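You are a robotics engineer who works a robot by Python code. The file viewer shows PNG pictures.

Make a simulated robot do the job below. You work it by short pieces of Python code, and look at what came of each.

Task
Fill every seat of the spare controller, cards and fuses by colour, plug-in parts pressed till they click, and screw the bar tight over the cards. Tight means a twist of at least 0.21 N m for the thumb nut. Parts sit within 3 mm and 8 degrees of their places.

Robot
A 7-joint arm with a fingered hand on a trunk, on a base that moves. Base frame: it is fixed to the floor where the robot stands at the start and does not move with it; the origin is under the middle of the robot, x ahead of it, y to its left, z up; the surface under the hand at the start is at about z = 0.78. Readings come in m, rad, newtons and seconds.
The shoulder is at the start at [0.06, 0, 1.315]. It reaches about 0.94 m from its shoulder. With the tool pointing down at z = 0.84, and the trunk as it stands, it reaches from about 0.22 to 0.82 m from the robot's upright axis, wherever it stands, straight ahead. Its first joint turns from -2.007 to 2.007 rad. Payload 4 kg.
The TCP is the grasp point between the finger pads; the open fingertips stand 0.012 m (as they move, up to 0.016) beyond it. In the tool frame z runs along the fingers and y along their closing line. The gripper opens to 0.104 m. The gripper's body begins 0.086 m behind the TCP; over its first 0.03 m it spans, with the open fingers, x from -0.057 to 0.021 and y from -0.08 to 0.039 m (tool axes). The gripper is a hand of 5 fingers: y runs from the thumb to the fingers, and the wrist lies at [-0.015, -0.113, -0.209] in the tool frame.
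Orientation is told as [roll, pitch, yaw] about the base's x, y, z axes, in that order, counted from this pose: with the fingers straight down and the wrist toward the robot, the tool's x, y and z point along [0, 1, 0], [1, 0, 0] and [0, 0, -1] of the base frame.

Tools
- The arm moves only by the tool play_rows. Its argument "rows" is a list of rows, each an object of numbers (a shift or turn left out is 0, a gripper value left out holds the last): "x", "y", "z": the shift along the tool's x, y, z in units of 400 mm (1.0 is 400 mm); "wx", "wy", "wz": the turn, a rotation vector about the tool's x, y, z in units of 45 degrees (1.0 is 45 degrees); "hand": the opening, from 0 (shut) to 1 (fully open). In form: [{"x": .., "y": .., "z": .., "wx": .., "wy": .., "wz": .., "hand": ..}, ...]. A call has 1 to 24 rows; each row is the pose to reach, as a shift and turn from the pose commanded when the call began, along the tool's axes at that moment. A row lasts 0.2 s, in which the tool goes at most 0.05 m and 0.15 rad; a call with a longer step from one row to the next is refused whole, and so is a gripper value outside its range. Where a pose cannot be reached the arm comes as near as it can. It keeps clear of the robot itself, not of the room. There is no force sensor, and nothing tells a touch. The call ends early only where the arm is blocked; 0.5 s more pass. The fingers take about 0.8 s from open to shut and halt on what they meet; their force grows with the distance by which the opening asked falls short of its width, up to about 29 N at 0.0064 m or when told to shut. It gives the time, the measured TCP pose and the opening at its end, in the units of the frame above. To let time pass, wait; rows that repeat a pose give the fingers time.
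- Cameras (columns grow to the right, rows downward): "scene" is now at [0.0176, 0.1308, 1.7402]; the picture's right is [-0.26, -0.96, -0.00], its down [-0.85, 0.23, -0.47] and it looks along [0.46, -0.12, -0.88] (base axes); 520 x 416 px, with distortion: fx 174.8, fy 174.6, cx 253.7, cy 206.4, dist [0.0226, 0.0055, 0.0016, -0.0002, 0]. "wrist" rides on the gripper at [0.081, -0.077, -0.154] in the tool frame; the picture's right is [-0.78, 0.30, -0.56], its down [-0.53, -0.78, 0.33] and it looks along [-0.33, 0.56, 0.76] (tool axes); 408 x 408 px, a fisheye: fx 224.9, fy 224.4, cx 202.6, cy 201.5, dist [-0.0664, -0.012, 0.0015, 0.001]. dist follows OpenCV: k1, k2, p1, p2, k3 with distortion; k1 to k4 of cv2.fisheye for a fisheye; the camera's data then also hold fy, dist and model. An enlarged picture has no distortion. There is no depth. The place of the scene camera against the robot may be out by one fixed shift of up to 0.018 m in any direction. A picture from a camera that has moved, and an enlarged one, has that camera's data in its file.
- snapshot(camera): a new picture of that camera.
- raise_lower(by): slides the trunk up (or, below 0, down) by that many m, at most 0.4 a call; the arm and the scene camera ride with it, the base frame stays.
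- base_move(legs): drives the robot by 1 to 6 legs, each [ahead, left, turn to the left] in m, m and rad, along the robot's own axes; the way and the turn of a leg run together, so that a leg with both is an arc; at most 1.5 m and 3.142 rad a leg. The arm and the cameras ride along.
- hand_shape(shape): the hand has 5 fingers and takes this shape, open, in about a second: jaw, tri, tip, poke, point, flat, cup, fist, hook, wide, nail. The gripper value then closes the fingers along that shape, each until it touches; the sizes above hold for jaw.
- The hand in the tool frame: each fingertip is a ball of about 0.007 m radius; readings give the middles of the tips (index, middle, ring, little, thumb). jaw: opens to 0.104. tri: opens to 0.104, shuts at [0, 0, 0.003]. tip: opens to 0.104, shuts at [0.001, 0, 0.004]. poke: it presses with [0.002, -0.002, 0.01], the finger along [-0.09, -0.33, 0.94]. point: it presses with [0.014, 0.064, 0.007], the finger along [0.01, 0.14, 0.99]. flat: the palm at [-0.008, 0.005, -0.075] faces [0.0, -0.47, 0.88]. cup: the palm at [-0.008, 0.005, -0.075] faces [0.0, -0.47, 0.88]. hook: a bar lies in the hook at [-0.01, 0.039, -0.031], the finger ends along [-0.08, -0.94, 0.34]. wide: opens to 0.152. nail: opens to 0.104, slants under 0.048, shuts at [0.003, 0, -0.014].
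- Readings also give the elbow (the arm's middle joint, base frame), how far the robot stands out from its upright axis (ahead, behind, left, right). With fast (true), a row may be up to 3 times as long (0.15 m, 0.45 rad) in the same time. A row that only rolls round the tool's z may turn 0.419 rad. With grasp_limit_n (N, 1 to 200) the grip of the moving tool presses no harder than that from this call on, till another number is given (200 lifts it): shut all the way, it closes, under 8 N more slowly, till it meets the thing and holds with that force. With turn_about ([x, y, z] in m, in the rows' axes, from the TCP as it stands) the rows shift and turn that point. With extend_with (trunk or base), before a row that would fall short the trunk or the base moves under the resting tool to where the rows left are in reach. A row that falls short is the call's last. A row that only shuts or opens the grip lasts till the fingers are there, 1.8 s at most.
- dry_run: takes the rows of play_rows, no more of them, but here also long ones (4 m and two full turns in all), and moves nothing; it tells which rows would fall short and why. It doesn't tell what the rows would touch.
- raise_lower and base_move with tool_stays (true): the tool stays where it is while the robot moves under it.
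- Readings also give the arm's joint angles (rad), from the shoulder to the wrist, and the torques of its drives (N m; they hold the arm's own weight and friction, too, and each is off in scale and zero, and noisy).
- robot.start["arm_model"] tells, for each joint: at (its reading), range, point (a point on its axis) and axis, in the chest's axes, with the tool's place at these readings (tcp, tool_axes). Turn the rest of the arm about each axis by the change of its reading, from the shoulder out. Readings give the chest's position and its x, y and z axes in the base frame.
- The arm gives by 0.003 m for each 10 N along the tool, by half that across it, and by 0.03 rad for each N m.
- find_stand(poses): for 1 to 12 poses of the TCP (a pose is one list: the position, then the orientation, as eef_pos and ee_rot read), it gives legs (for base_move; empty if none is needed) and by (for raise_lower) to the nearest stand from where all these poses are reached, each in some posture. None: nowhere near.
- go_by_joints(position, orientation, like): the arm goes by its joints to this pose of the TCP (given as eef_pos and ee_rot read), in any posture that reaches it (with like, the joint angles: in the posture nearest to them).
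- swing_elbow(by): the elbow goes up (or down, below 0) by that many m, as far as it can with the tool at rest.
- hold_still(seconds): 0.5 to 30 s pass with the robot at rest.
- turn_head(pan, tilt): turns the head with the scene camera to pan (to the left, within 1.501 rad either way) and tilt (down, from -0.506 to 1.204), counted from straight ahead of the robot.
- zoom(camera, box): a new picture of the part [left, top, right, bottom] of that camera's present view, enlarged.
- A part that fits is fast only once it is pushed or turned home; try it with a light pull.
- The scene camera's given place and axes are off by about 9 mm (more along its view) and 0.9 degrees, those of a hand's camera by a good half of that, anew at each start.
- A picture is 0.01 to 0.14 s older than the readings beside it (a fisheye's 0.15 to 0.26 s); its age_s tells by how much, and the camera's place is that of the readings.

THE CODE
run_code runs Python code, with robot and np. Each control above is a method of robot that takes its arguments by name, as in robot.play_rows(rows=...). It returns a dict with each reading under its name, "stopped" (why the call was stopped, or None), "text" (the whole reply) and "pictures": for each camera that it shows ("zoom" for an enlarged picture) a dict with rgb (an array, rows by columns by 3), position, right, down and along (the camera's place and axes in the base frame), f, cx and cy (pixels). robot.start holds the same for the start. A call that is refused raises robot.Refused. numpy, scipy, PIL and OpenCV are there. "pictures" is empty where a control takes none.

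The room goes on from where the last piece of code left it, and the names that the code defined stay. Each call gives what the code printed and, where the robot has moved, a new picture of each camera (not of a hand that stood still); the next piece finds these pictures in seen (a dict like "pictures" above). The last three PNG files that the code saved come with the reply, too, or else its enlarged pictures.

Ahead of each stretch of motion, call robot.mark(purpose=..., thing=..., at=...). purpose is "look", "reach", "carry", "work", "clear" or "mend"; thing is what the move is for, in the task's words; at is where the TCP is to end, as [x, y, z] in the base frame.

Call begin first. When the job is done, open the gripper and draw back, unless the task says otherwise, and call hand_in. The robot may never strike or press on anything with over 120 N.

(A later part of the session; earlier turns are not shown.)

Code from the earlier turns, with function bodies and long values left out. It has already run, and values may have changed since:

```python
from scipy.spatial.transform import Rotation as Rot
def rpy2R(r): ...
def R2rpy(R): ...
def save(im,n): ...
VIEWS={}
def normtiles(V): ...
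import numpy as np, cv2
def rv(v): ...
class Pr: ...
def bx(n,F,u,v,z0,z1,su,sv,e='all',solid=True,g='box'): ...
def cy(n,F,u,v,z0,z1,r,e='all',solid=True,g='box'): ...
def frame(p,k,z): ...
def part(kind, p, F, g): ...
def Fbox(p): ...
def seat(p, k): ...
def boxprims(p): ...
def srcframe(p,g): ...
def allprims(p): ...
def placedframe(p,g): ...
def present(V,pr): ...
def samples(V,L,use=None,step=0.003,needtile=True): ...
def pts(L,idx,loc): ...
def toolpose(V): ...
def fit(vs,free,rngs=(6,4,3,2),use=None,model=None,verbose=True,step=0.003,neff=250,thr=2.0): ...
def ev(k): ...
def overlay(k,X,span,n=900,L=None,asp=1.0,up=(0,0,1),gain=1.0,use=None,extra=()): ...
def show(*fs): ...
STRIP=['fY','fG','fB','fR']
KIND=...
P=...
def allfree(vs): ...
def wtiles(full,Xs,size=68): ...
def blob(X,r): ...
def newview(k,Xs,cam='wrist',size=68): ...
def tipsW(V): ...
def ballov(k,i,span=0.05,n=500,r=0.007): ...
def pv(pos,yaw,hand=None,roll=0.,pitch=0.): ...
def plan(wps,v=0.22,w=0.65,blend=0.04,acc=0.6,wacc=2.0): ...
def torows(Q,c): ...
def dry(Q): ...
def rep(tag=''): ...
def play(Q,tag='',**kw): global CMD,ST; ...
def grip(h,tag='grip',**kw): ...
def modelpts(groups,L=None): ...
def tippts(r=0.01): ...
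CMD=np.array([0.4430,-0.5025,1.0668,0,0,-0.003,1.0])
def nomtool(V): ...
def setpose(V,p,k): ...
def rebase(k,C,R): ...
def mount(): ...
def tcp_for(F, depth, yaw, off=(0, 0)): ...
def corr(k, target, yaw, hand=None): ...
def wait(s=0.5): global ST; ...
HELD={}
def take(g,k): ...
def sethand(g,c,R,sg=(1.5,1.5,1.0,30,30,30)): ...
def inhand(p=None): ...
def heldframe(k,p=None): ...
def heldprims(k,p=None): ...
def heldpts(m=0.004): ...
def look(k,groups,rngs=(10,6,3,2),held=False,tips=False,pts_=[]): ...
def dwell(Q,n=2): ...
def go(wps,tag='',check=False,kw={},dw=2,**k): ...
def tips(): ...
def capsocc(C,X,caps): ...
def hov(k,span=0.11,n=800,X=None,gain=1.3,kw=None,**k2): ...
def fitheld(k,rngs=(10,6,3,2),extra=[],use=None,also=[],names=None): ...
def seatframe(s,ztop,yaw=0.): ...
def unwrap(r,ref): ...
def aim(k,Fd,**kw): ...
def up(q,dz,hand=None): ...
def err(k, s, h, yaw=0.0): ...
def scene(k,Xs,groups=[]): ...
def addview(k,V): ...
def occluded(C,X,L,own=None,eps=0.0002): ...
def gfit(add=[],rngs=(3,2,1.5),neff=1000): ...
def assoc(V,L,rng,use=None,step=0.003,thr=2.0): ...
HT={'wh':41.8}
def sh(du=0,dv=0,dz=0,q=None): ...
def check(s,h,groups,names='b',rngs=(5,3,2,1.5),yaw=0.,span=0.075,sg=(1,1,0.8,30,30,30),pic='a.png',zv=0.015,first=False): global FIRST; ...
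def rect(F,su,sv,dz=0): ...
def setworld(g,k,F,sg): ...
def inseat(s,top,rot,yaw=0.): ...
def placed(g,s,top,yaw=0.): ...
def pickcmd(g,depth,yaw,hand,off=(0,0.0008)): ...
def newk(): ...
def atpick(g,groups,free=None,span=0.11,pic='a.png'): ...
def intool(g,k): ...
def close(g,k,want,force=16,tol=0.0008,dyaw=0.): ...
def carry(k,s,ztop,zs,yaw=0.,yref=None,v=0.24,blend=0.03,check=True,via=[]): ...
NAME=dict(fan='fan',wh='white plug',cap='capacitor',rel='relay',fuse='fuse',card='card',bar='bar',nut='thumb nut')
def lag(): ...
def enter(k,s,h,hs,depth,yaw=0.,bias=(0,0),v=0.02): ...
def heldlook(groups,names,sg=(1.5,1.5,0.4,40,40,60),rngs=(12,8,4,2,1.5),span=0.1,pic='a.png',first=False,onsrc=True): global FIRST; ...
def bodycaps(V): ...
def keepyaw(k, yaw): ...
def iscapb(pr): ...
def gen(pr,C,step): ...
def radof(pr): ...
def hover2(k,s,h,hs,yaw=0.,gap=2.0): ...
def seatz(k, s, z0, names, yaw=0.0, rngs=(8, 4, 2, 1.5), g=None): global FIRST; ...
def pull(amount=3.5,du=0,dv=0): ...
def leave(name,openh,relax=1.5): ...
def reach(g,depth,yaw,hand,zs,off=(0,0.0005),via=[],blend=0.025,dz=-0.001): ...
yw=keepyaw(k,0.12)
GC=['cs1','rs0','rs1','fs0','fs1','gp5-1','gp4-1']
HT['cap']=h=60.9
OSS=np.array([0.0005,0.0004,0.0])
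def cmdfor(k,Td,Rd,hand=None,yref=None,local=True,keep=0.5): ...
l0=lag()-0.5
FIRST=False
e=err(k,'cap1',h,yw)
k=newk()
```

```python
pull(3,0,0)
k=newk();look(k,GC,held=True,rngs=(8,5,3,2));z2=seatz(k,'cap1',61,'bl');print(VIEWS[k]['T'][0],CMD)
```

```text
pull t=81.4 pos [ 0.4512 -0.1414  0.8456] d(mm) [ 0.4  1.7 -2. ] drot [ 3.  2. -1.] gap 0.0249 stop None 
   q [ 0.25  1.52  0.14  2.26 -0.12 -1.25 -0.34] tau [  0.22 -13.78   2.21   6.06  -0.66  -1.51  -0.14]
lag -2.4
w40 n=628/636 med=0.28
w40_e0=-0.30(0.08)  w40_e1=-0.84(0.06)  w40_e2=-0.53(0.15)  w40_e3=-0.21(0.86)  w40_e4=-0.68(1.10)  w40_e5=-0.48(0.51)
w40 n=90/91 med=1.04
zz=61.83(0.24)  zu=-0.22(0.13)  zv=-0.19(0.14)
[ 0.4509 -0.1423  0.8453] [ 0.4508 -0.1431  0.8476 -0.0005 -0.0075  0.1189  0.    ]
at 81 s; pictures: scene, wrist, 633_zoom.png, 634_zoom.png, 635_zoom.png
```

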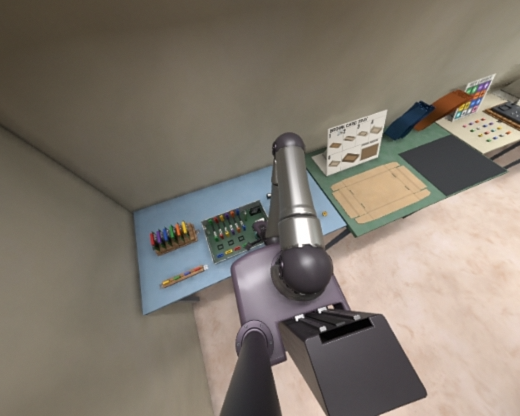

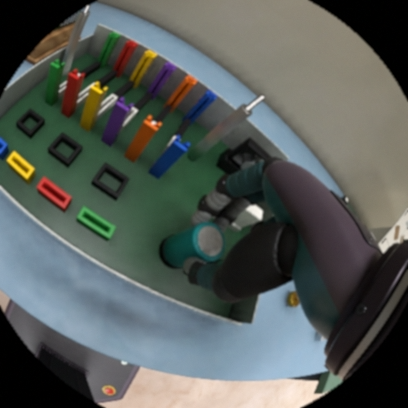

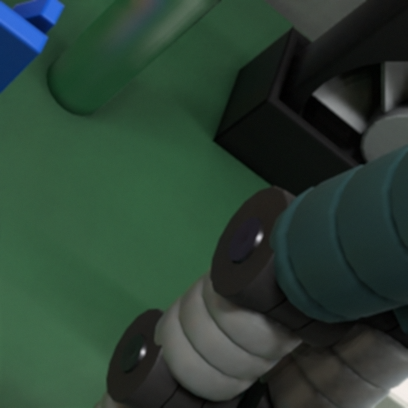

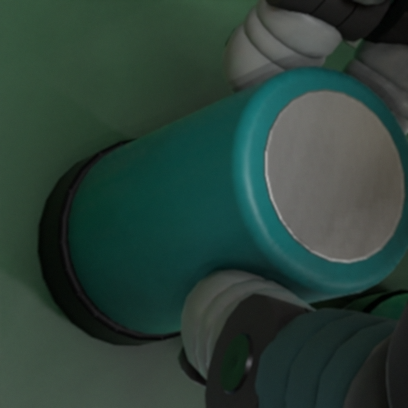

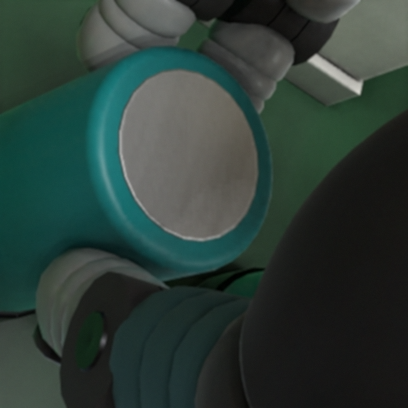

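```python
def fullpose(k,s,z0,names,yaw=0.,sg=(1,1,1,30,30,0.1),rngs=(4,3,2,1.5)):
    global FIRST
    setworld(HELD['g'],k,inseat(s,[0,0,z0],[0,0,0],yaw),sg);FIRST=True;fitheld(k,rngs=rngs,names=names);FIRST=False;return err(k,s,HT[KIND[HELD['g']]],yaw)
for j in ('w39','w40'): fullpose(j,'cap1',61,'bl',yw)
for j in ('w30','w31'): fullpose(j,'cap0',61,'bl',yw)
play(dwell([sh(0,0.5,-2.5)],2),'relax');print('lag',lag()-l0)
k=newk();look(k,GC,held=True,rngs=(8,5,3,2));z2=seatz(k,'cap1',61,'bl');fullpose(k,'cap1',61,'bl',yw)
X=seatframe('cap1',12)[0]
save(np.hstack([overlay(j,X,0.05,500,L=[],gain=1.8) for j in ('w39','w40',k)]),'a.png')
```

```text
w39 n=89/90 med=0.45
h_0=0.18(0.18)  h_1=-0.24(0.18)  h_2=-0.29(0.32)  h_3=0.21(3.70)  h_4=4.96(3.31)  h_5=0.00(0.10)
ERR top [-0.24  0.09 61.29] foot [-0.25  0.39  0.39] rot [5. 0. 0.]
w40 n=90/91 med=0.38
h_0=-0.42(0.16)  h_1=0.08(0.16)  h_2=-0.26(0.31)  h_3=3.81(3.22)  h_4=15.88(3.07)  h_5=0.00(0.10)
ERR top [ 0.13 -0.67 61.28] foot [-0.1   0.3   0.38] rot [16.  4.  0.]
w30 n=82/82 med=0.37
h_0=0.24(0.17)  h_1=-0.08(0.18)  h_2=-0.05(0.32)  h_3=-1.07(3.36)  h_4=5.78(3.09)  h_5=0.00(0.10)
ERR top [-0.1   0.14 61.04] foot [-0.04  0.49  0.14] rot [ 6. -1. -0.]
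w31 n=86/86 med=0.34
h_0=0.21(0.18)  h_1=-0.08(0.18)  h_2=0.07(0.33)  h_3=0.20(3.55)  h_4=6.52(3.32)  h_5=0.00(0.10)
ERR top [-0.08  0.11 60.92] foot [-0.09  0.5   0.02] rot [ 7.  0. -0.]
relax t=82.1 pos [ 0.4511 -0.1411  0.8451] d(mm) [0.4 1.5 0. ] drot [1. 1. 1.] gap 0.0249 stop None 
   q [ 0.25  1.53  0.14  2.26 -0.12 -1.25 -0.34] tau [ -0.18 -12.62   2.61   4.99  -0.52  -0.61  -0.17]
lag -0.4000000000001229
w41 n=634/638 med=0.28
w41_e0=-0.34(0.08)  w41_e1=-1.00(0.06)  w41_e2=-0.15(0.15)  w41_e3=0.23(0.86)  w41_e4=-0.81(1.10)  w41_e5=-0.51(0.51)
w41 n=90/91 med=1.02
zz=62.10(0.24)  zu=-0.23(0.13)  zv=-0.15(0.14)
w41 n=90/91 med=0.40
h_0=-0.41(0.16)  h_1=0.10(0.16)  h_2=-0.50(0.31)  h_3=4.05(2.94)  h_4=16.27(2.96)  h_5=0.00(0.10)
ERR top [ 0.15 -0.66 61.51] foot [-0.09  0.33  0.62] rot [16.  4.  0.]
at 82 s; pictures: scene, wrist, a.png
```

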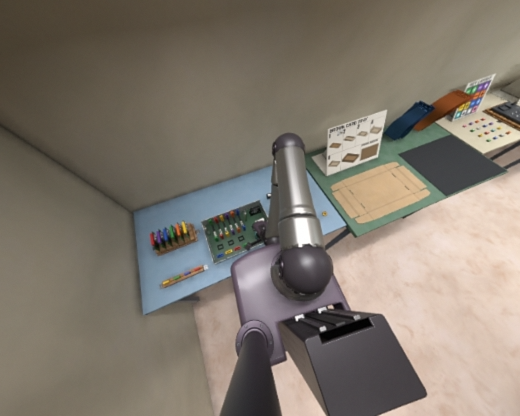

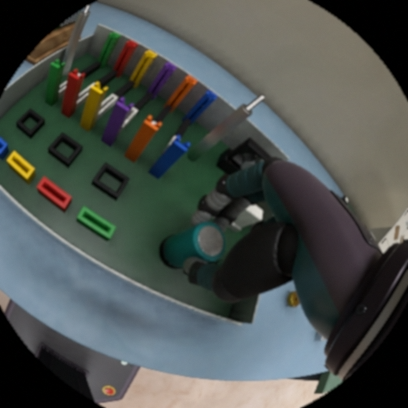

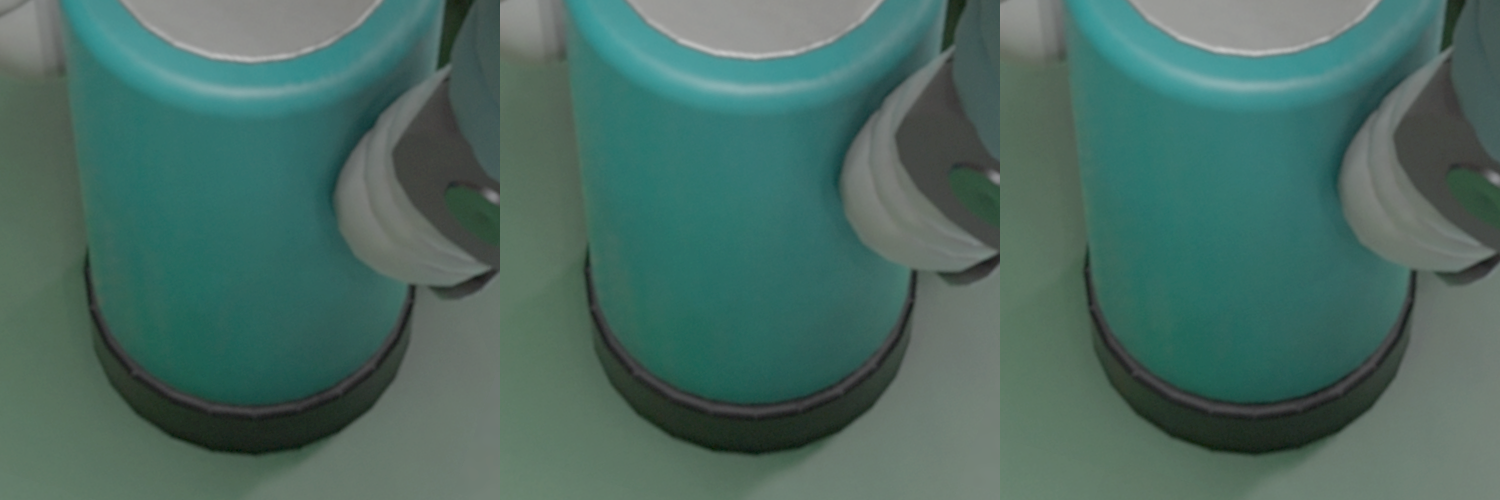

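```python
leave('capacitor',0.42,relax=0)
k=newk();look(k,GC,held=True,rngs=(8,5,3,2));z2=seatz(k,'cap1',61,'bl');fullpose(k,'cap1',61,'bl',yw)
save(np.hstack([overlay(j,seatframe(s_,9)[0]+[-0.011,0.008,0],0.02,500,L=[],gain=2) for j,s_ in (('w31','cap0'),('w39','cap1'),(k,'cap1'))]),'a.png')
```

```text
open t=83.6 pos [ 0.4515 -0.142   0.8437] d(mm) [ 0.8  0.6 -1.4] drot [4. 2. 1.] gap 0.0426 stop None 
   q [ 0.25  1.52  0.14  2.26 -0.12 -1.25 -0.34] tau [  0.11 -12.52   1.63   4.44  -0.33  -0.79  -0.19]
w42 n=659/669 med=0.33
w42_e0=-0.82(0.08)  w42_e1=-0.01(0.06)  w42_e2=0.67(0.14)  w42_e3=0.76(0.84)  w42_e4=-0.93(1.13)  w42_e5=-0.28(0.50)
w42 n=97/98 med=0.87
zz=62.10(0.23)  zu=-0.25(0.12)  zv=-0.13(0.14)
w42 n=97/98 med=0.45
h_0=-0.27(0.16)  h_1=-0.07(0.15)  h_2=-0.74(0.30)  h_3=6.30(3.19)  h_4=12.82(3.12)  h_5=0.00(0.10)
ERR top [ 0.02 -0.48 61.74] foot [-0.36  0.31  0.84] rot [13.  6.  0.]
at 84 s; pictures: scene, wrist, a.png
```

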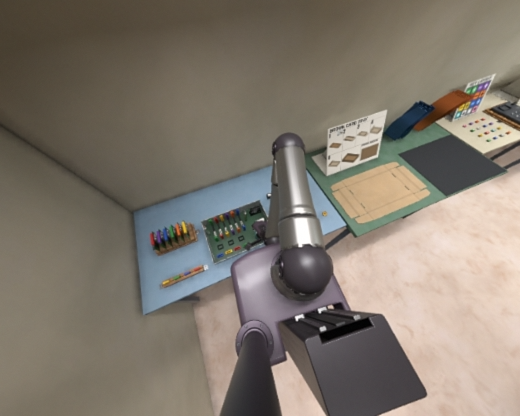

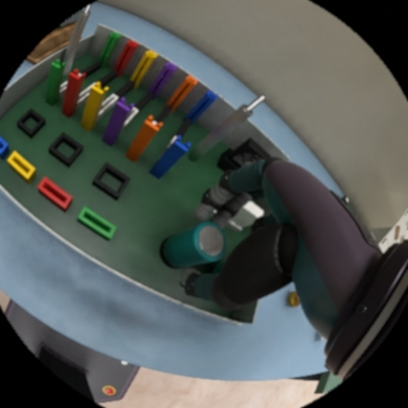

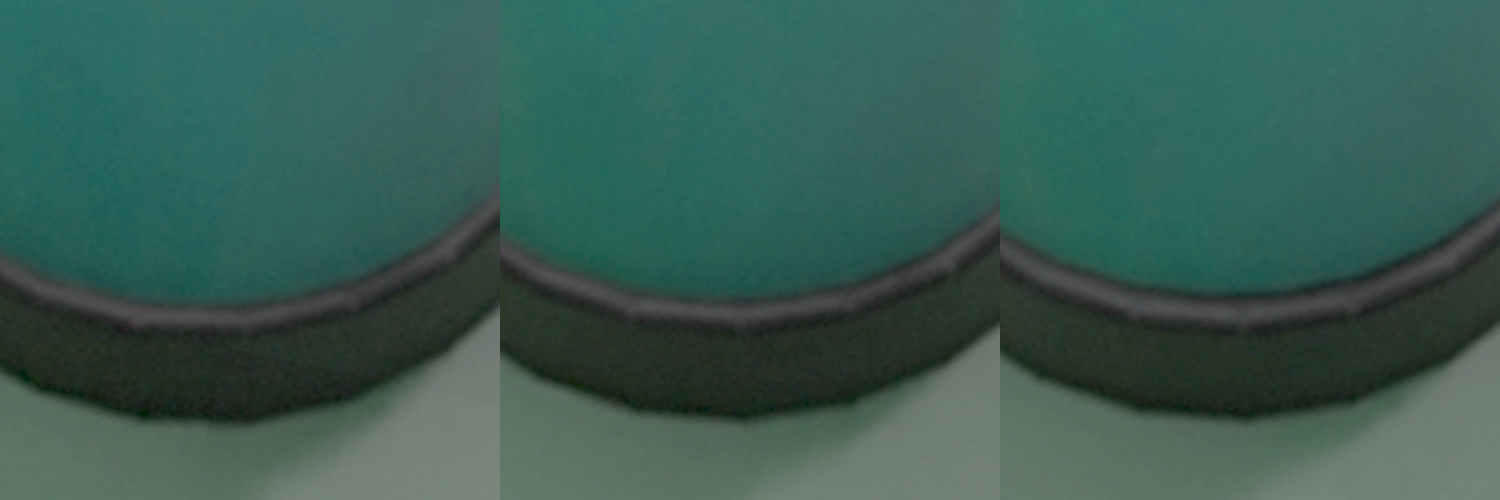

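```python
robot.mark(purpose='work',thing='capacitor',at=list(seatframe('cap1',49)[0]))
print(inhand()[0])
q=sh(0,0.3,1.5);q[6]=0;play([q,q],'regrip',grasp_limit_n=20);tips()
l0=0.
go([sh(-0.2,-0.6,-14)],'press',v=0.02,dw=3);print('lag',lag()-l0);tips()
k=newk();look(k,GC,held=True,rngs=(8,5,3,2));z2=seatz(k,'cap1',61,'bl');fullpose(k,'cap1',61,'bl',yw);print(VIEWS[k]['T'][0],CMD)
save(np.hstack([overlay(j,seatframe(s_,9)[0]+[-0.011,0.008,0],0.02,500,L=[],gain=2) for j,s_ in (('w31','cap0'),('w39','cap1'),(k,'cap1'))]),'a.png')
```

```text
[-0.      0.0004 -0.013 ]
regrip t=84.5 pos [ 0.4492 -0.1415  0.8464] d(mm) [-1.5  0.8 -0.2] drot [ 3. -2.  2.] gap 0.0274 stop None 
   q [ 0.25  1.52  0.14  2.26 -0.11 -1.25 -0.34] tau [  0.16 -12.16   1.19   4.77  -0.3   -0.77  -0.21]
   tips [[9.3, 20.5, 3.8], [-9.4, 21.6, 3.4], [0.1, -22.2, 2.9]] gap 0.0274 t 84.5
press t=86.1 pos [ 0.4516 -0.1411  0.8427] d(mm) [ 1.   1.8 10.1] drot [ 4. -6.  1.] gap 0.0249 stop None 
   q [ 0.25  1.53  0.14  2.24 -0.12 -1.25 -0.33] tau [-0.03 -6.34 -1.82  0.8   0.63  1.81 -0.43]
lag 10.148314647666744
   tips [[11.0, 18.3, 3.5], [-9.0, 18.9, 3.0], [0.4, -19.1, 2.1]] gap 0.0249 t 86.1
w43 n=636/642 med=0.30
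w43_e0=0.27(0.08)  w43_e1=-0.14(0.05)  w43_e2=0.08(0.15)  w43_e3=1.36(0.86)  w43_e4=-1.05(1.10)  w43_e5=-1.66(0.50)
w43 n=84/85 med=0.44
zz=61.07(0.24)  zu=-0.08(0.14)  zv=0.07(0.13)
w43 n=84/85 med=0.41
h_0=0.12(0.18)  h_1=-0.08(0.19)  h_2=-0.08(0.34)  h_3=-0.75(3.54)  h_4=4.65(3.08)  h_5=0.00(0.10)
ERR top [-0.1   0.04 61.08] foot [-0.05  0.32  0.18] rot [ 5. -1.  0.]
[ 0.4517 -0.1411  0.843 ] [ 0.4506 -0.1429  0.8326 -0.0005 -0.0075  0.1189  0.    ]
at 86 s; pictures: scene, wrist, a.png
```

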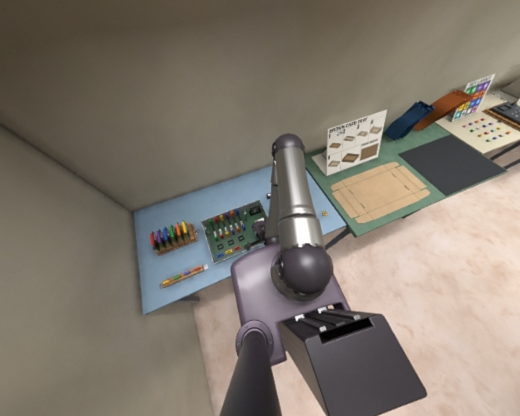

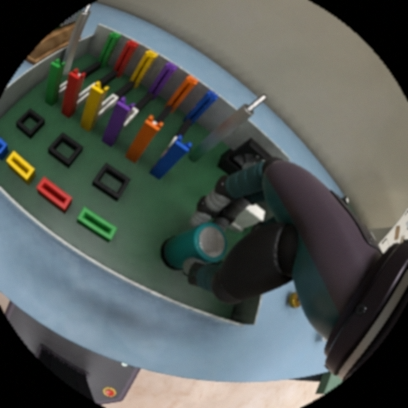

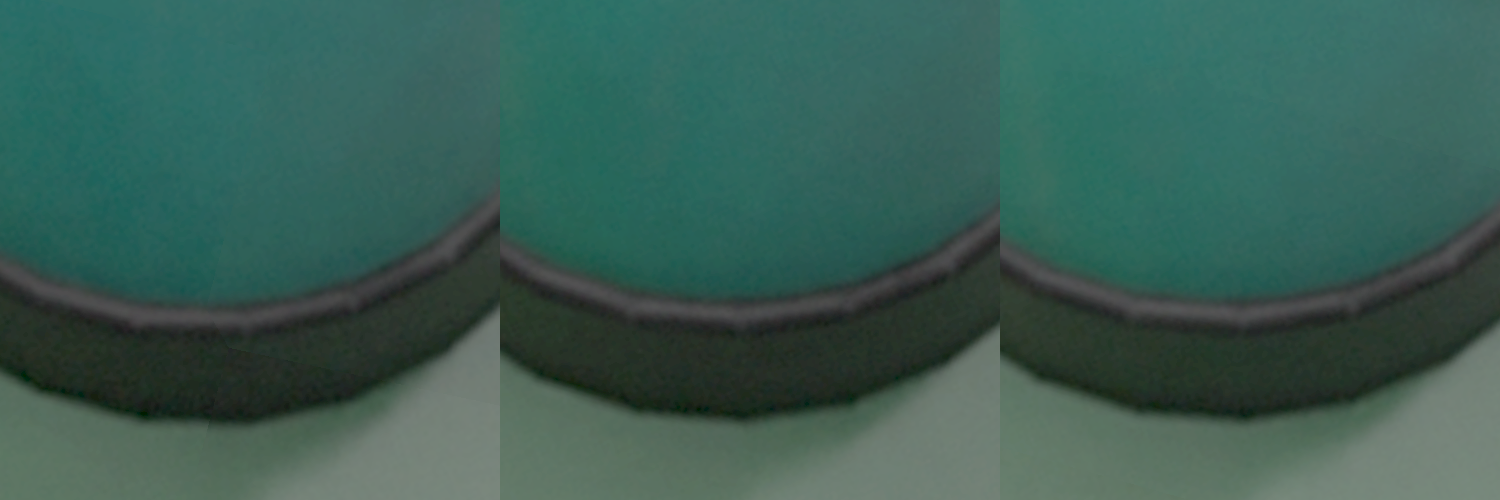

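```python
pull(3.5,0.2,1.2)
k=newk();look(k,GC,held=True,rngs=(8,5,3,2));fullpose(k,'cap1',61,'bl',yw);print(VIEWS[k]['T'][0],CMD)
save(np.hstack([overlay(j,seatframe(s_,9)[0]+[-0.011,0.008,0],0.02,500,L=[],gain=2) for j,s_ in (('w31','cap0'),('w42','cap1'),(k,'cap1'))]),'a.png')
```

```text
pull t=87.2 pos [ 0.4513 -0.1411  0.8461] d(mm) [ 0.7  0.6 -1.6] drot [ 2. -0.  2.] gap 0.022 stop None 
   q [ 0.24  1.52  0.14  2.26 -0.11 -1.25 -0.34] tau [ -0.03 -13.38   3.14   6.64  -0.77  -1.39  -0.1 ]
lag -1.6
w44 n=621/627 med=0.26
w44_e0=-0.37(0.08)  w44_e1=-0.36(0.05)  w44_e2=-0.89(0.15)  w44_e3=0.22(0.86)  w44_e4=-0.33(1.10)  w44_e5=-1.31(0.51)
w44 n=88/89 med=0.39
h_0=0.05(0.18)  h_1=-0.02(0.18)  h_2=0.10(0.33)  h_3=-2.31(3.58)  h_4=4.55(3.13)  h_5=0.00(0.10)
ERR top [-0.05 -0.02 60.9 ] foot [0.09 0.26 0.  ] rot [ 5. -2.  0.]
[ 0.4512 -0.1412  0.8455] [ 0.4506 -0.1417  0.8477 -0.0005 -0.0075  0.1189  0.    ]
at 87 s; pictures: scene, wrist, a.png
```

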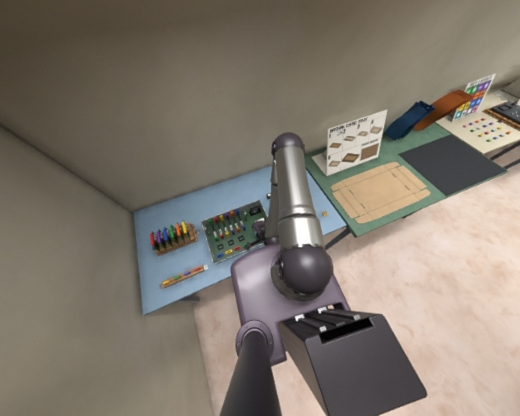

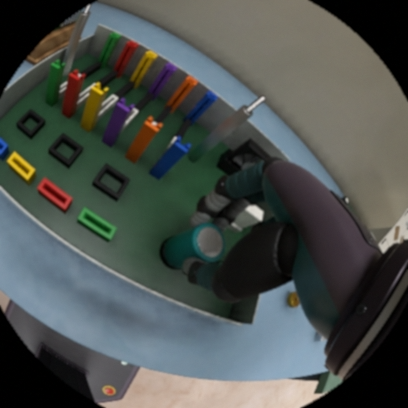

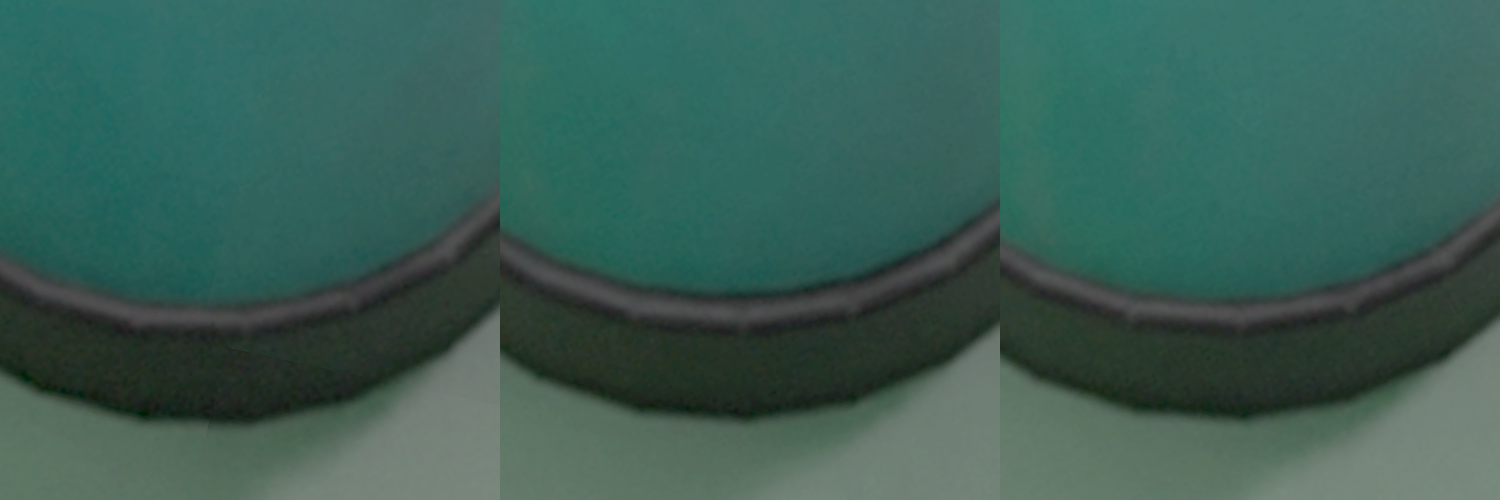

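```python
placed('cap2','cap1',60.9)
leave('capacitor',0.42)
robot.mark(purpose='reach',thing='relay',at=[0.652,-0.38,0.813])
a=CMD.copy();a[2]=0.905
go([a,pv([0.62,-0.345,0.905],-0.25,0.9)],'away',v=[0.15,0.24],blend=0.03,dw=0)
ST=robot.hand_shape(shape='tip');CMD[6]=1.0;rep('shape');print(ST['fingertips'])
k=newk();look(k,['rel1','rel2','rel3','bar'],tips=True,rngs=(14,8,4,2))
gfit([k,'w27','w34','w19','w25','w32'],rngs=(3,2,1.5));show('rel_u','rel_v','rel_h','rel_hb','rel_lu','rel_lv','rel1x','rel1y','rel1a','rel2x','rel2y','rel2a','rel3x','rel3y','rel3a','tz','bz','bx','by','ba','hew0','hew1','rs_u','rs_v','rs_p','rs_h','rs_su','rs_sv')
save(overlay(k,[0.66,-0.35,0.83],0.2,1000,gain=1.4),'a.png')
```

```text
open t=88.8 pos [ 0.4507 -0.1409  0.8474] d(mm) [0.1 0.8 1.2] drot [ 4. -0.  2.] gap 0.044 stop None 
   q [ 0.24  1.52  0.14  2.26 -0.11 -1.25 -0.34] tau [  0.14 -12.33   1.53   4.4   -0.31  -0.75  -0.2 ]
away t=91.1 pos [ 0.6175 -0.3435  0.9044] d(mm) [-2.5  1.5 -0.6] drot [7. 6. 2.] gap 0.0955 stop None 
   q [ 0.55  1.14  0.08  1.91 -0.2  -0.53 -0.08] tau [  0.15 -15.42   0.77  -2.84  -0.07  -0.88  -0.23]
shape t=92.0 pos [ 0.6176 -0.3436  0.9048] d(mm) [-2.4  1.4 -0.2] drot [5. 4. 2.] gap 0.1026 stop None 
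   q [ 0.55  1.14  0.08  1.91 -0.2  -0.53 -0.09] tau [  0.07 -15.98   1.1   -2.6   -0.12  -0.8   -0.21]
[[-0.0003, 0.0566, 0.0023], [-0.0078, -0.003, -0.0419], [-0.0248, -0.0072, -0.0558], [-0.0359, -0.0093, -0.0618], [-0.0007, -0.0592, 0.0019]]
w45 n=329/344 med=0.31
w45_e0=0.41(0.11)  w45_e1=-2.12(0.09)  w45_e2=-0.65(0.13)  w45_e3=-0.82(0.72)  w45_e4=-0.49(0.67)  w45_e5=0.61(0.37)
w0 n=2223/2294 med=0.29 s0 n=3304/3336 med=0.20 w1 n=978/996 med=0.22 s1 n=3294/3306 med=0.18 w3 n=1553/1577 med=0.29 w4 n=1239/1256 med=0.35 w5c n=390/395 med=0.29 w9 n=639/680 med=0.32 w17 n=283/285 med=0.19 w13 n=426/455 med=0.37 w45 n=311/321 med=0.25 w27 n=704/714 med=0.25 w34 n=636/647 med=0.22 w19 n=613/687 med=0.35 w25 n=161/161 med=0.21 w32 n=156/159 med=0.36
rel_u=21.64(0.07)  rel_v=27.57(0.09)  rel_h=39.65(0.21)  rel_hb=32.01(0.19)  rel_lu=12.22(0.09)  rel_lv=18.25(0.12)  rel1x=682.50(0.54)  rel1y=-280.24(0.54)  rel1a=-96.03(3.95)  rel2x=652.60(0.54)  rel2y=-379.04(0.54)  rel2a=1267.56(5.58)  rel3x=850.22(0.71)  rel3y=-518.71(0.67)  rel3a=1084.39(11.58)  tz=781.92(0.51)  bz=796.06(0.46)  bx=553.48(0.63)  by=7.84(0.60)  ba=125.04(1.16)  hew0=-2.04(0.55)  hew1=4.35(0.56)  rs_u=-93.02(0.11)  rs_v=-45.01(0.07)  rs_p=59.98(0.08)  rs_h=8.94(0.09)  rs_su=24.40(0.06)  rs_sv=30.46(0.07)
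at 92 s; pictures: scene, wrist, a.png
```

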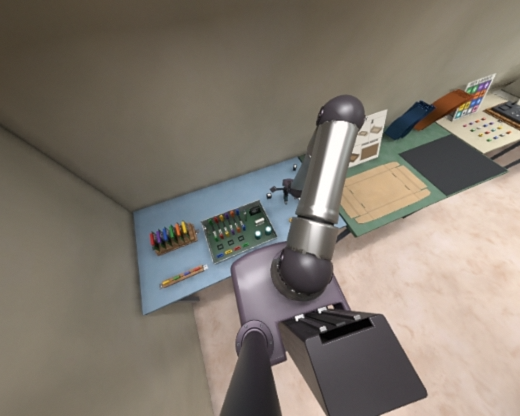

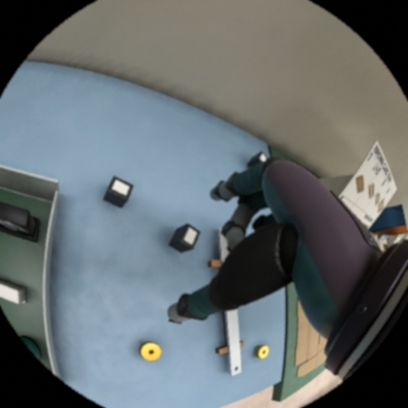

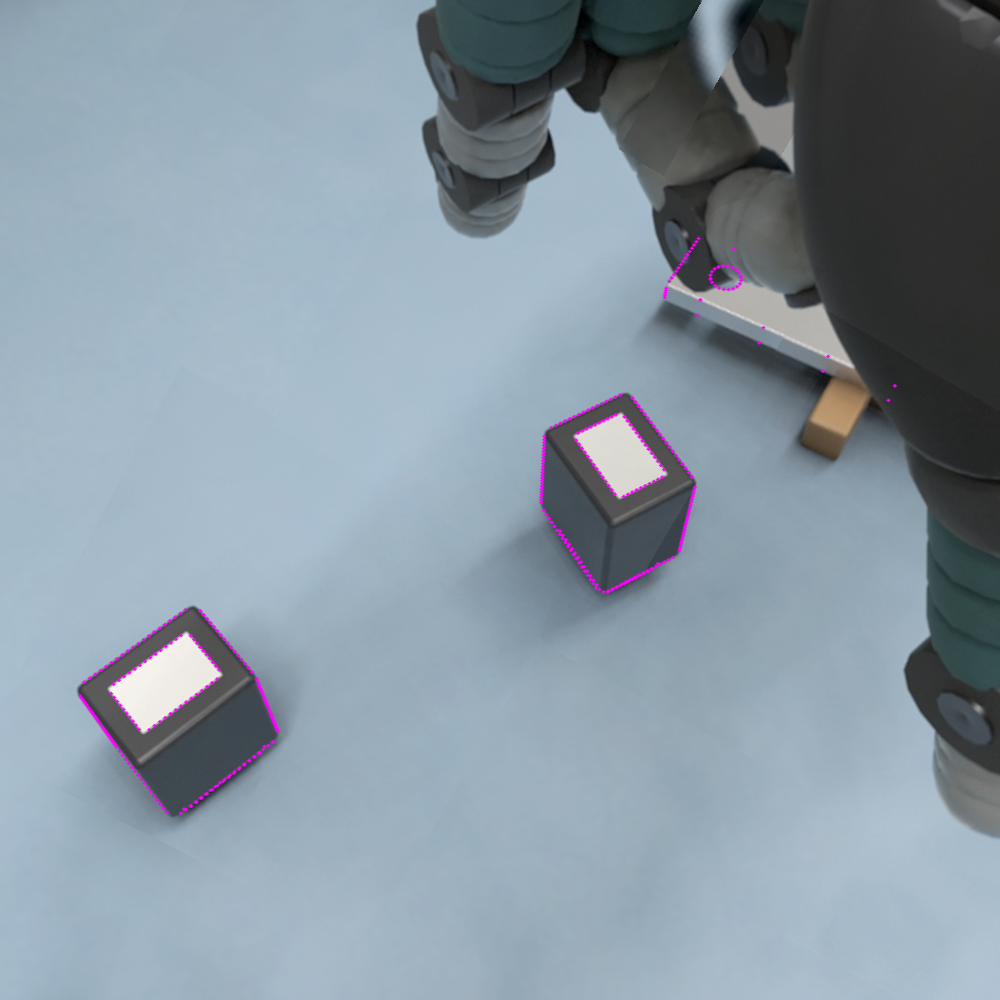

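```python
OFFC=-OSS.copy()
q=pickcmd('rel2',0.013,P['rel2a']*1e-3-np.pi/2,0.43,off=(0.0005,0.0012))
b=q.copy();b[2]=0.86;b[6]=0.48
go([b,q],'to rel2',v=[0.15,0.08],blend=0.025);tips()
k=atpick('rel2',['rel1','bar','nut1','wr'])
```

```text
to rel2 t=93.9 pos [ 0.6519 -0.3787  0.8128] d(mm) [-1.5  0.6  0.7] drot [-4.  4. -1.] gap 0.0442 stop None 
   q [ 0.55  1.42  0.06  1.59 -0.18 -0.49 -0.07] tau [ -0.14 -17.18   0.69  -2.68  -0.02  -0.87  -0.21]
   tips [[1.0, 28.6, 3.6], [-9.2, -3.7, -46.8], [0.4, -30.3, 2.7]] gap 0.0442 t 93.9
w46 n=343/353 med=0.42
w46_e0=0.03(0.04)  w46_e1=-1.39(0.03)  w46_e2=-0.52(0.08)  w46_e3=-0.10(0.75)  w46_e4=0.09(0.85)  w46_e5=-1.18(0.38)
w46 part top in tool [ 1.  -0.3 -9.4] yaw err -0.0 true-cmd [-0.9 -0.8  0.1]
at 94 s; pictures: scene, wrist, a.png
```

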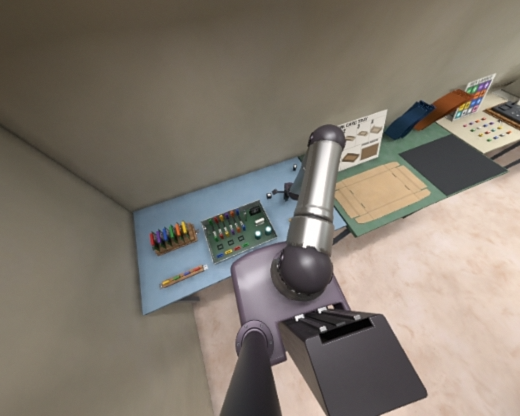

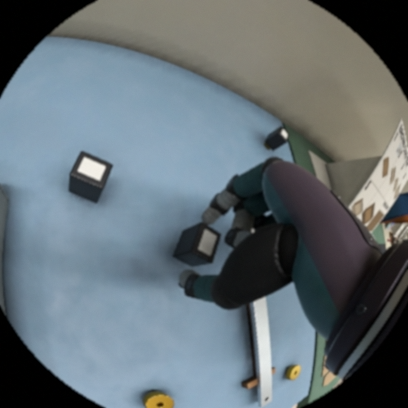

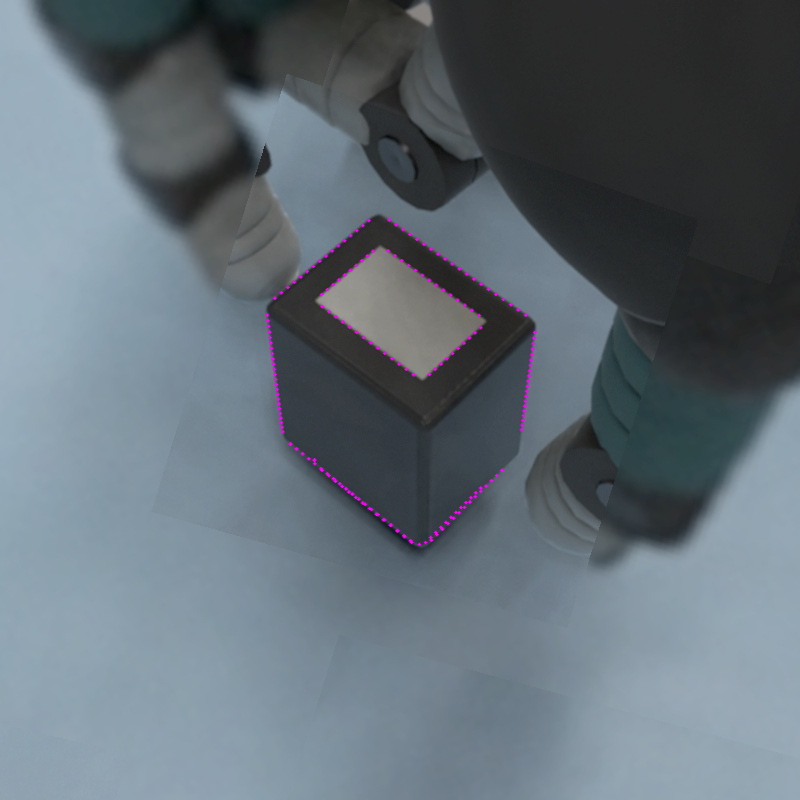

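```python
close('rel2',k,(0.5,-1.0,-9.5),tol=0.0012)
k=heldlook(['rel1','nut1','wr'],'bl',sg=(1.5,1.5,0.6,50,50,80),span=0.09)
```

```text
shift [0. 0. 0.]
grip t=95.5 pos [ 0.6519 -0.3787  0.8128] d(mm) [-1.5  0.6  0.7] drot [-4.  4. -1.] gap 0.0222 stop None 
   q [ 0.55  1.42  0.06  1.59 -0.18 -0.5  -0.07] tau [  0.07 -17.52   1.04  -3.2   -0.09  -0.82  -0.2 ]
   tips [[0.2, 18.8, 4.4], [-8.8, -4.9, -51.6], [-1.1, -19.7, 3.0]] gap 0.0222 t 95.5
w47 n=99/101 med=0.49
w47_e0=-0.04(0.09)  w47_e1=-1.02(0.04)  w47_e2=-0.97(0.17)  w47_e3=-0.24(1.36)  w47_e4=-0.75(1.31)  w47_e5=-2.38(0.58)
w47 n=107/111 med=0.23
h_0=0.59(0.18)  h_1=-1.46(0.20)  h_2=0.03(0.33)  h_3=10.58(5.41)  h_4=14.10(3.81)  h_5=-19.93(5.78)
w47 inhand [ 1.  -1.4 -9.8]
at 95 s; pictures: scene, wrist, a.png
```

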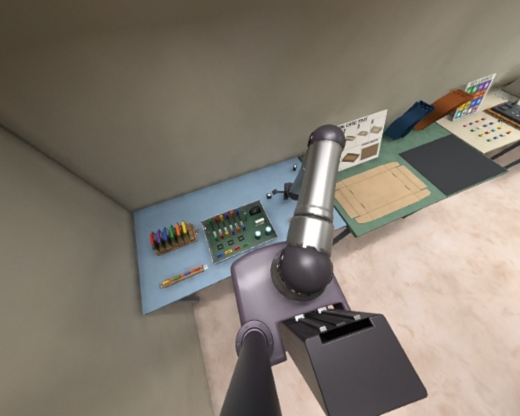

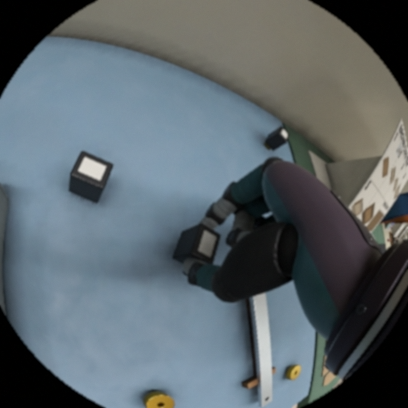

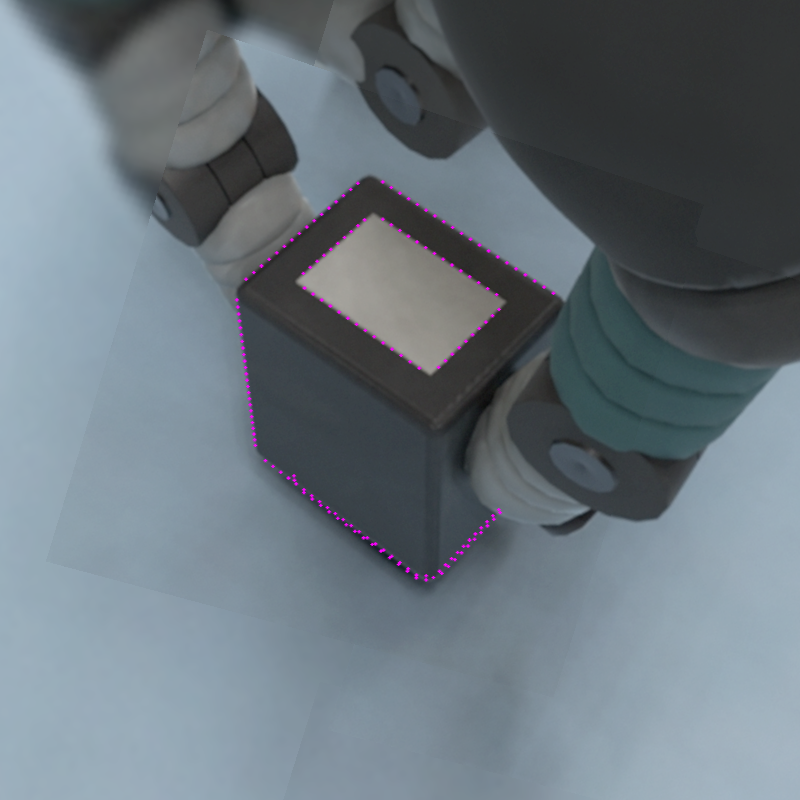

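```python
HT['rel']=h=40.5;yw=np.pi
def carry(k,s,ztop,zs,yaw=0.,yref=None,v=0.24,blend=0.03,check=True,via=[],vd=0.1):
    robot.mark(purpose='carry',thing=NAME[KIND[HELD['g']]],at=list(seatframe(s,ztop-10)[0]))
    q=aim(k,seatframe(s,ztop,yaw),local=False,yref=yref);q[:3]+=OFFC
    a=CMD.copy();a[2]=zs;b=q.copy();b[2]=zs
    pts_=[a[:2]]+[np.array(x) for x in via]+[b[:2]];d=np.r_[0,np.cumsum([np.linalg.norm(pts_[i+1]-pts_[i]) for i in range(len(pts_)-1)])]
    W=[]
    for x,s_ in zip(via,d[1:-1]/d[-1]):
        w_=a+(b-a)*s_;w_[:2]=x;W.append(w_)
    Q=plan([a]+W+[b,q],v=[0.15]+[v]*(1+len(via))+[vd],blend=[blend]+[0.12]*len(via)+[blend],w=0.72);t=dry(Q)
    if not t.startswith('every row'): print(t);raise RuntimeError('reach')
    play(dwell(Q),'carry');tips()
carry(k,'rel2',P['rs_h']+h+4,0.91,yaw=yw,yref=1.7,via=[(0.475,-0.14)])
GR=['rs0','rs1','rs2','fs1','fs2','fs3','gp0-1','gp1-1','gp2-1']
k=check('rel2',h,GR,names='bl',rngs=(10,6,3,2,1.5),sg=(1,1,0.6,50,50,60),span=0.09,zv=0.02,yaw=yw)
```

```text
carry t=100.5 pos [0.4517 0.0749 0.8419] d(mm) [-0.7  3.   2.2] drot [-4.  4.  1.] gap 0.0219 stop None 
   q [-0.01  1.42  0.4   1.89 -1.06 -0.3  -0.57] tau [ -0.17 -14.23   4.84   0.68  -0.11  -0.8   -0.24]
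   tips [[0.2, 18.8, 4.4], [-8.6, -3.1, -59.2], [-1.1, -19.7, 3.0]] gap 0.0219 t 100.5
w48 n=685/705 med=0.33
w48_e0=-0.75(0.06)  w48_e1=0.78(0.05)  w48_e2=-0.58(0.14)  w48_e3=0.68(0.97)  w48_e4=0.17(1.16)  w48_e5=0.53(0.45)
w48 n=110/110 med=0.21
h_0=-0.74(0.15)  h_1=0.03(0.16)  h_2=0.08(0.30)  h_3=4.50(4.51)  h_4=-11.16(3.57)  h_5=19.05(6.15)
ERR top [-0.66  3.67 54.91] foot [-0.34  3.37 14.41] rot [ -7.  -8. -18.]
at 100 s; pictures: scene, wrist, a.png
```

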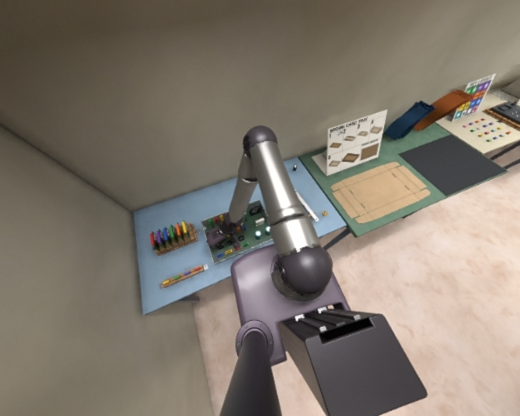

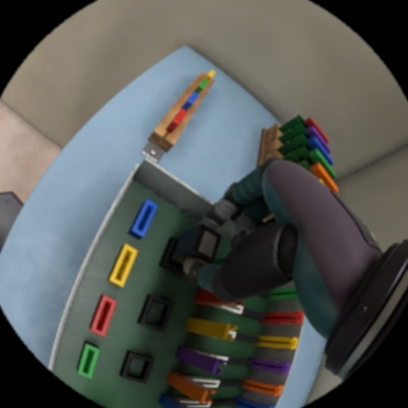

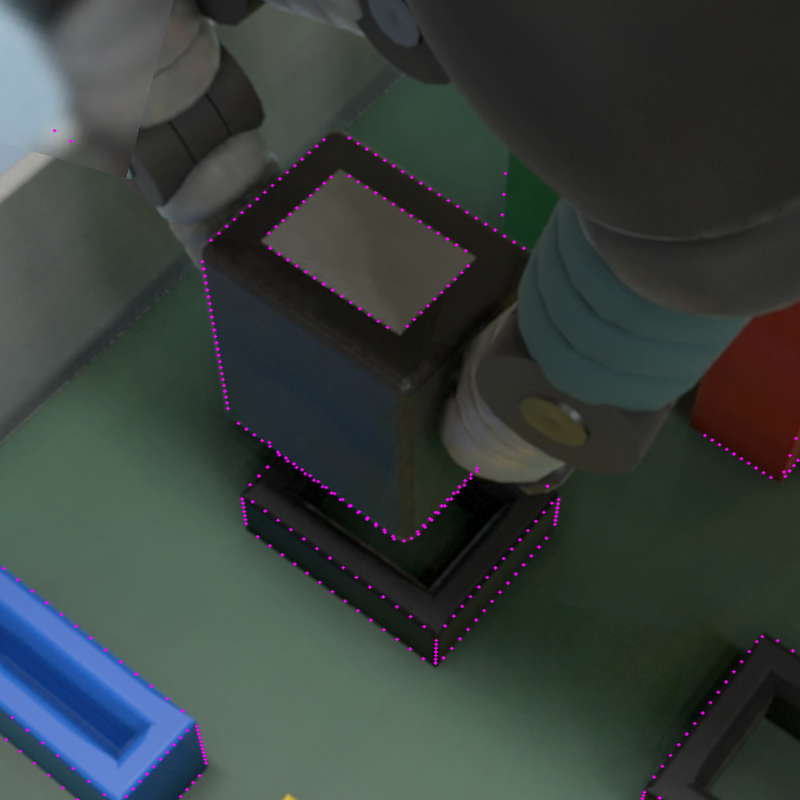

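```python
V=VIEWS[k];V['tiles']+=wtiles(V['full'],modelpts(['strip']+STRIP));normtiles(V);KSTRIP=[k]
def enter(k,s,h,hs,depth,yaw=0.,bias=(0,0),v=0.012,keep=0.4):
    robot.mark(purpose='work',thing=NAME[KIND[HELD['g']]],at=list(seatframe(s,h-10)[0]))
    q1=sh(bias[0],bias[1],0,aim(k,seatframe(s,h+hs+2,yaw),keep=keep));q2=sh(bias[0],bias[1],0,aim(k,seatframe(s,h+hs-depth,yaw),keep=keep*0.6))
    go([q1,q2],'enter',v=[0.015,v],blend=0.0005,dw=2);print('lag',round(lag(),1))
enter(k,'rel2',h,P['rs_h'],4.5,yw)
k=check('rel2',h,GR,names='bl',rngs=(6,3,2,1.5),sg=(1,1,1,40,40,40),span=0.09,zv=0.02,yaw=yw)
```

```text
enter t=101.7 pos [0.452  0.0736 0.8344] d(mm) [-0.1  2.7  3.5] drot [ 5.  1. -4.] gap 0.022 stop None 
   q [ 0.03  1.45  0.42  1.87 -1.13 -0.27 -0.55] tau [  0.02 -12.83   4.17   0.99  -0.21  -0.3   -0.2 ]
lag 3.5
w49 n=808/828 med=0.32
w49_e0=-1.01(0.05)  w49_e1=0.77(0.05)  w49_e2=-0.57(0.14)  w49_e3=0.03(0.95)  w49_e4=0.22(1.01)  w49_e5=0.39(0.41)
w49 n=110/110 med=0.19
h_0=-0.10(0.17)  h_1=-0.07(0.17)  h_2=-0.57(0.33)  h_3=-9.95(4.61)  h_4=8.53(3.64)  h_5=1.79(6.26)
ERR top [-0.65  2.11 48.09] foot [-0.84  2.8   7.59] rot [17.  5. -7.]
at 102 s; pictures: scene, wrist, a.png
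```

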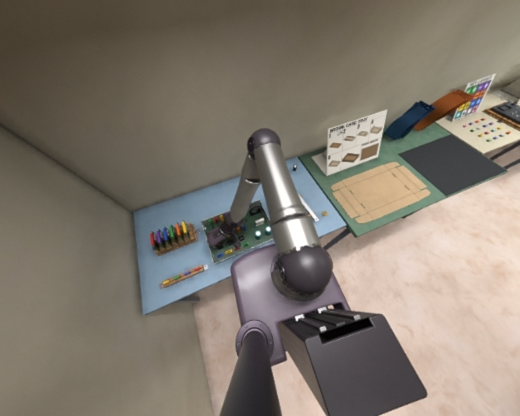

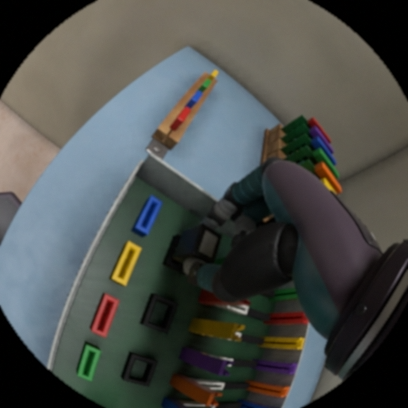

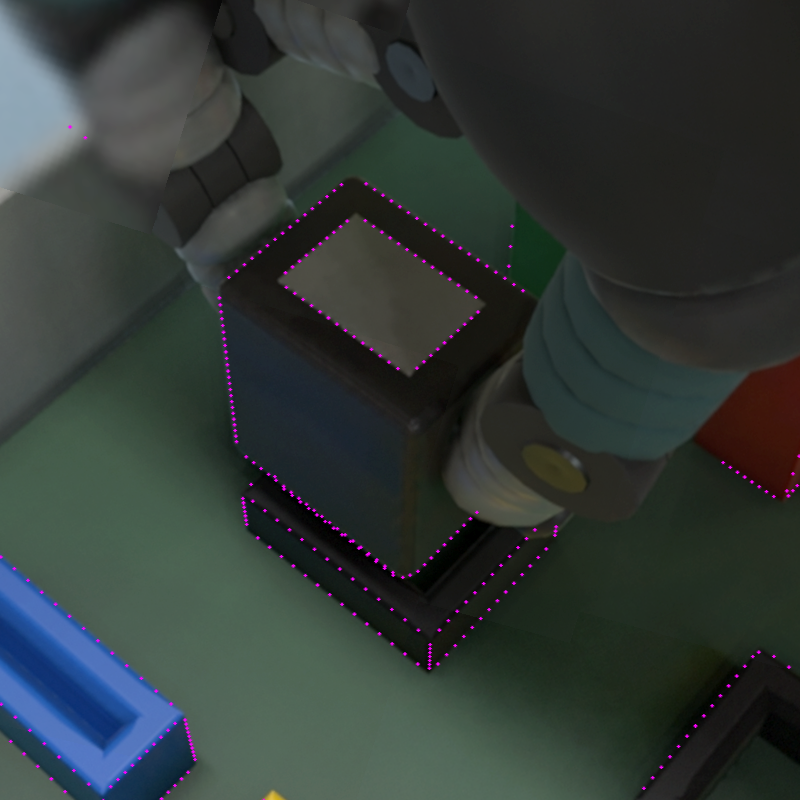

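```python
HT['rel']=h=39.8
robot.mark(purpose='mend',thing='relay',at=list(seatframe('rel2',40)[0]))
play(dwell([sh(0,0,3.5),sh(0.4,-1.2,5),sh(0.7,-2.4,5)],2),'align')
k=check('rel2',h,GR,names='bl',rngs=(6,3,2,1.5),sg=(1,1,1,40,40,40),span=0.09,zv=0.02,yaw=yw);print((VIEWS[k]['T'][0]-CMD[:3])*1e3,(VIEWS['w48']['T'][0]-VIEWS['w48']['cmd'][:3])*1e3)
```

```text
align t=102.8 pos [0.4523 0.0706 0.8362] d(mm) [-0.8  2.   0.3] drot [ 0.  0. -2.] gap 0.0219 stop None 
   q [ 0.04  1.44  0.43  1.88 -1.14 -0.26 -0.55] tau [  0.35 -14.21   5.62   0.93  -0.24  -0.68  -0.17]
w50 n=752/768 med=0.29
w50_e0=-0.51(0.05)  w50_e1=1.79(0.05)  w50_e2=-0.00(0.14)  w50_e3=0.66(1.01)  w50_e4=0.09(1.02)  w50_e5=-0.13(0.41)
w50 n=110/110 med=0.21
h_0=0.11(0.16)  h_1=-0.04(0.16)  h_2=0.45(0.33)  h_3=11.93(4.49)  h_4=-10.90(3.63)  h_5=-0.72(6.16)
ERR top [-0.27 -0.12 49.95] foot [-0.03  0.   10.15] rot [ 3. -6. -7.]
[-1.0793  3.4785  0.271 ] [-1.1912  3.7627  1.5353]
at 103 s; pictures: scene, wrist, a.png
```

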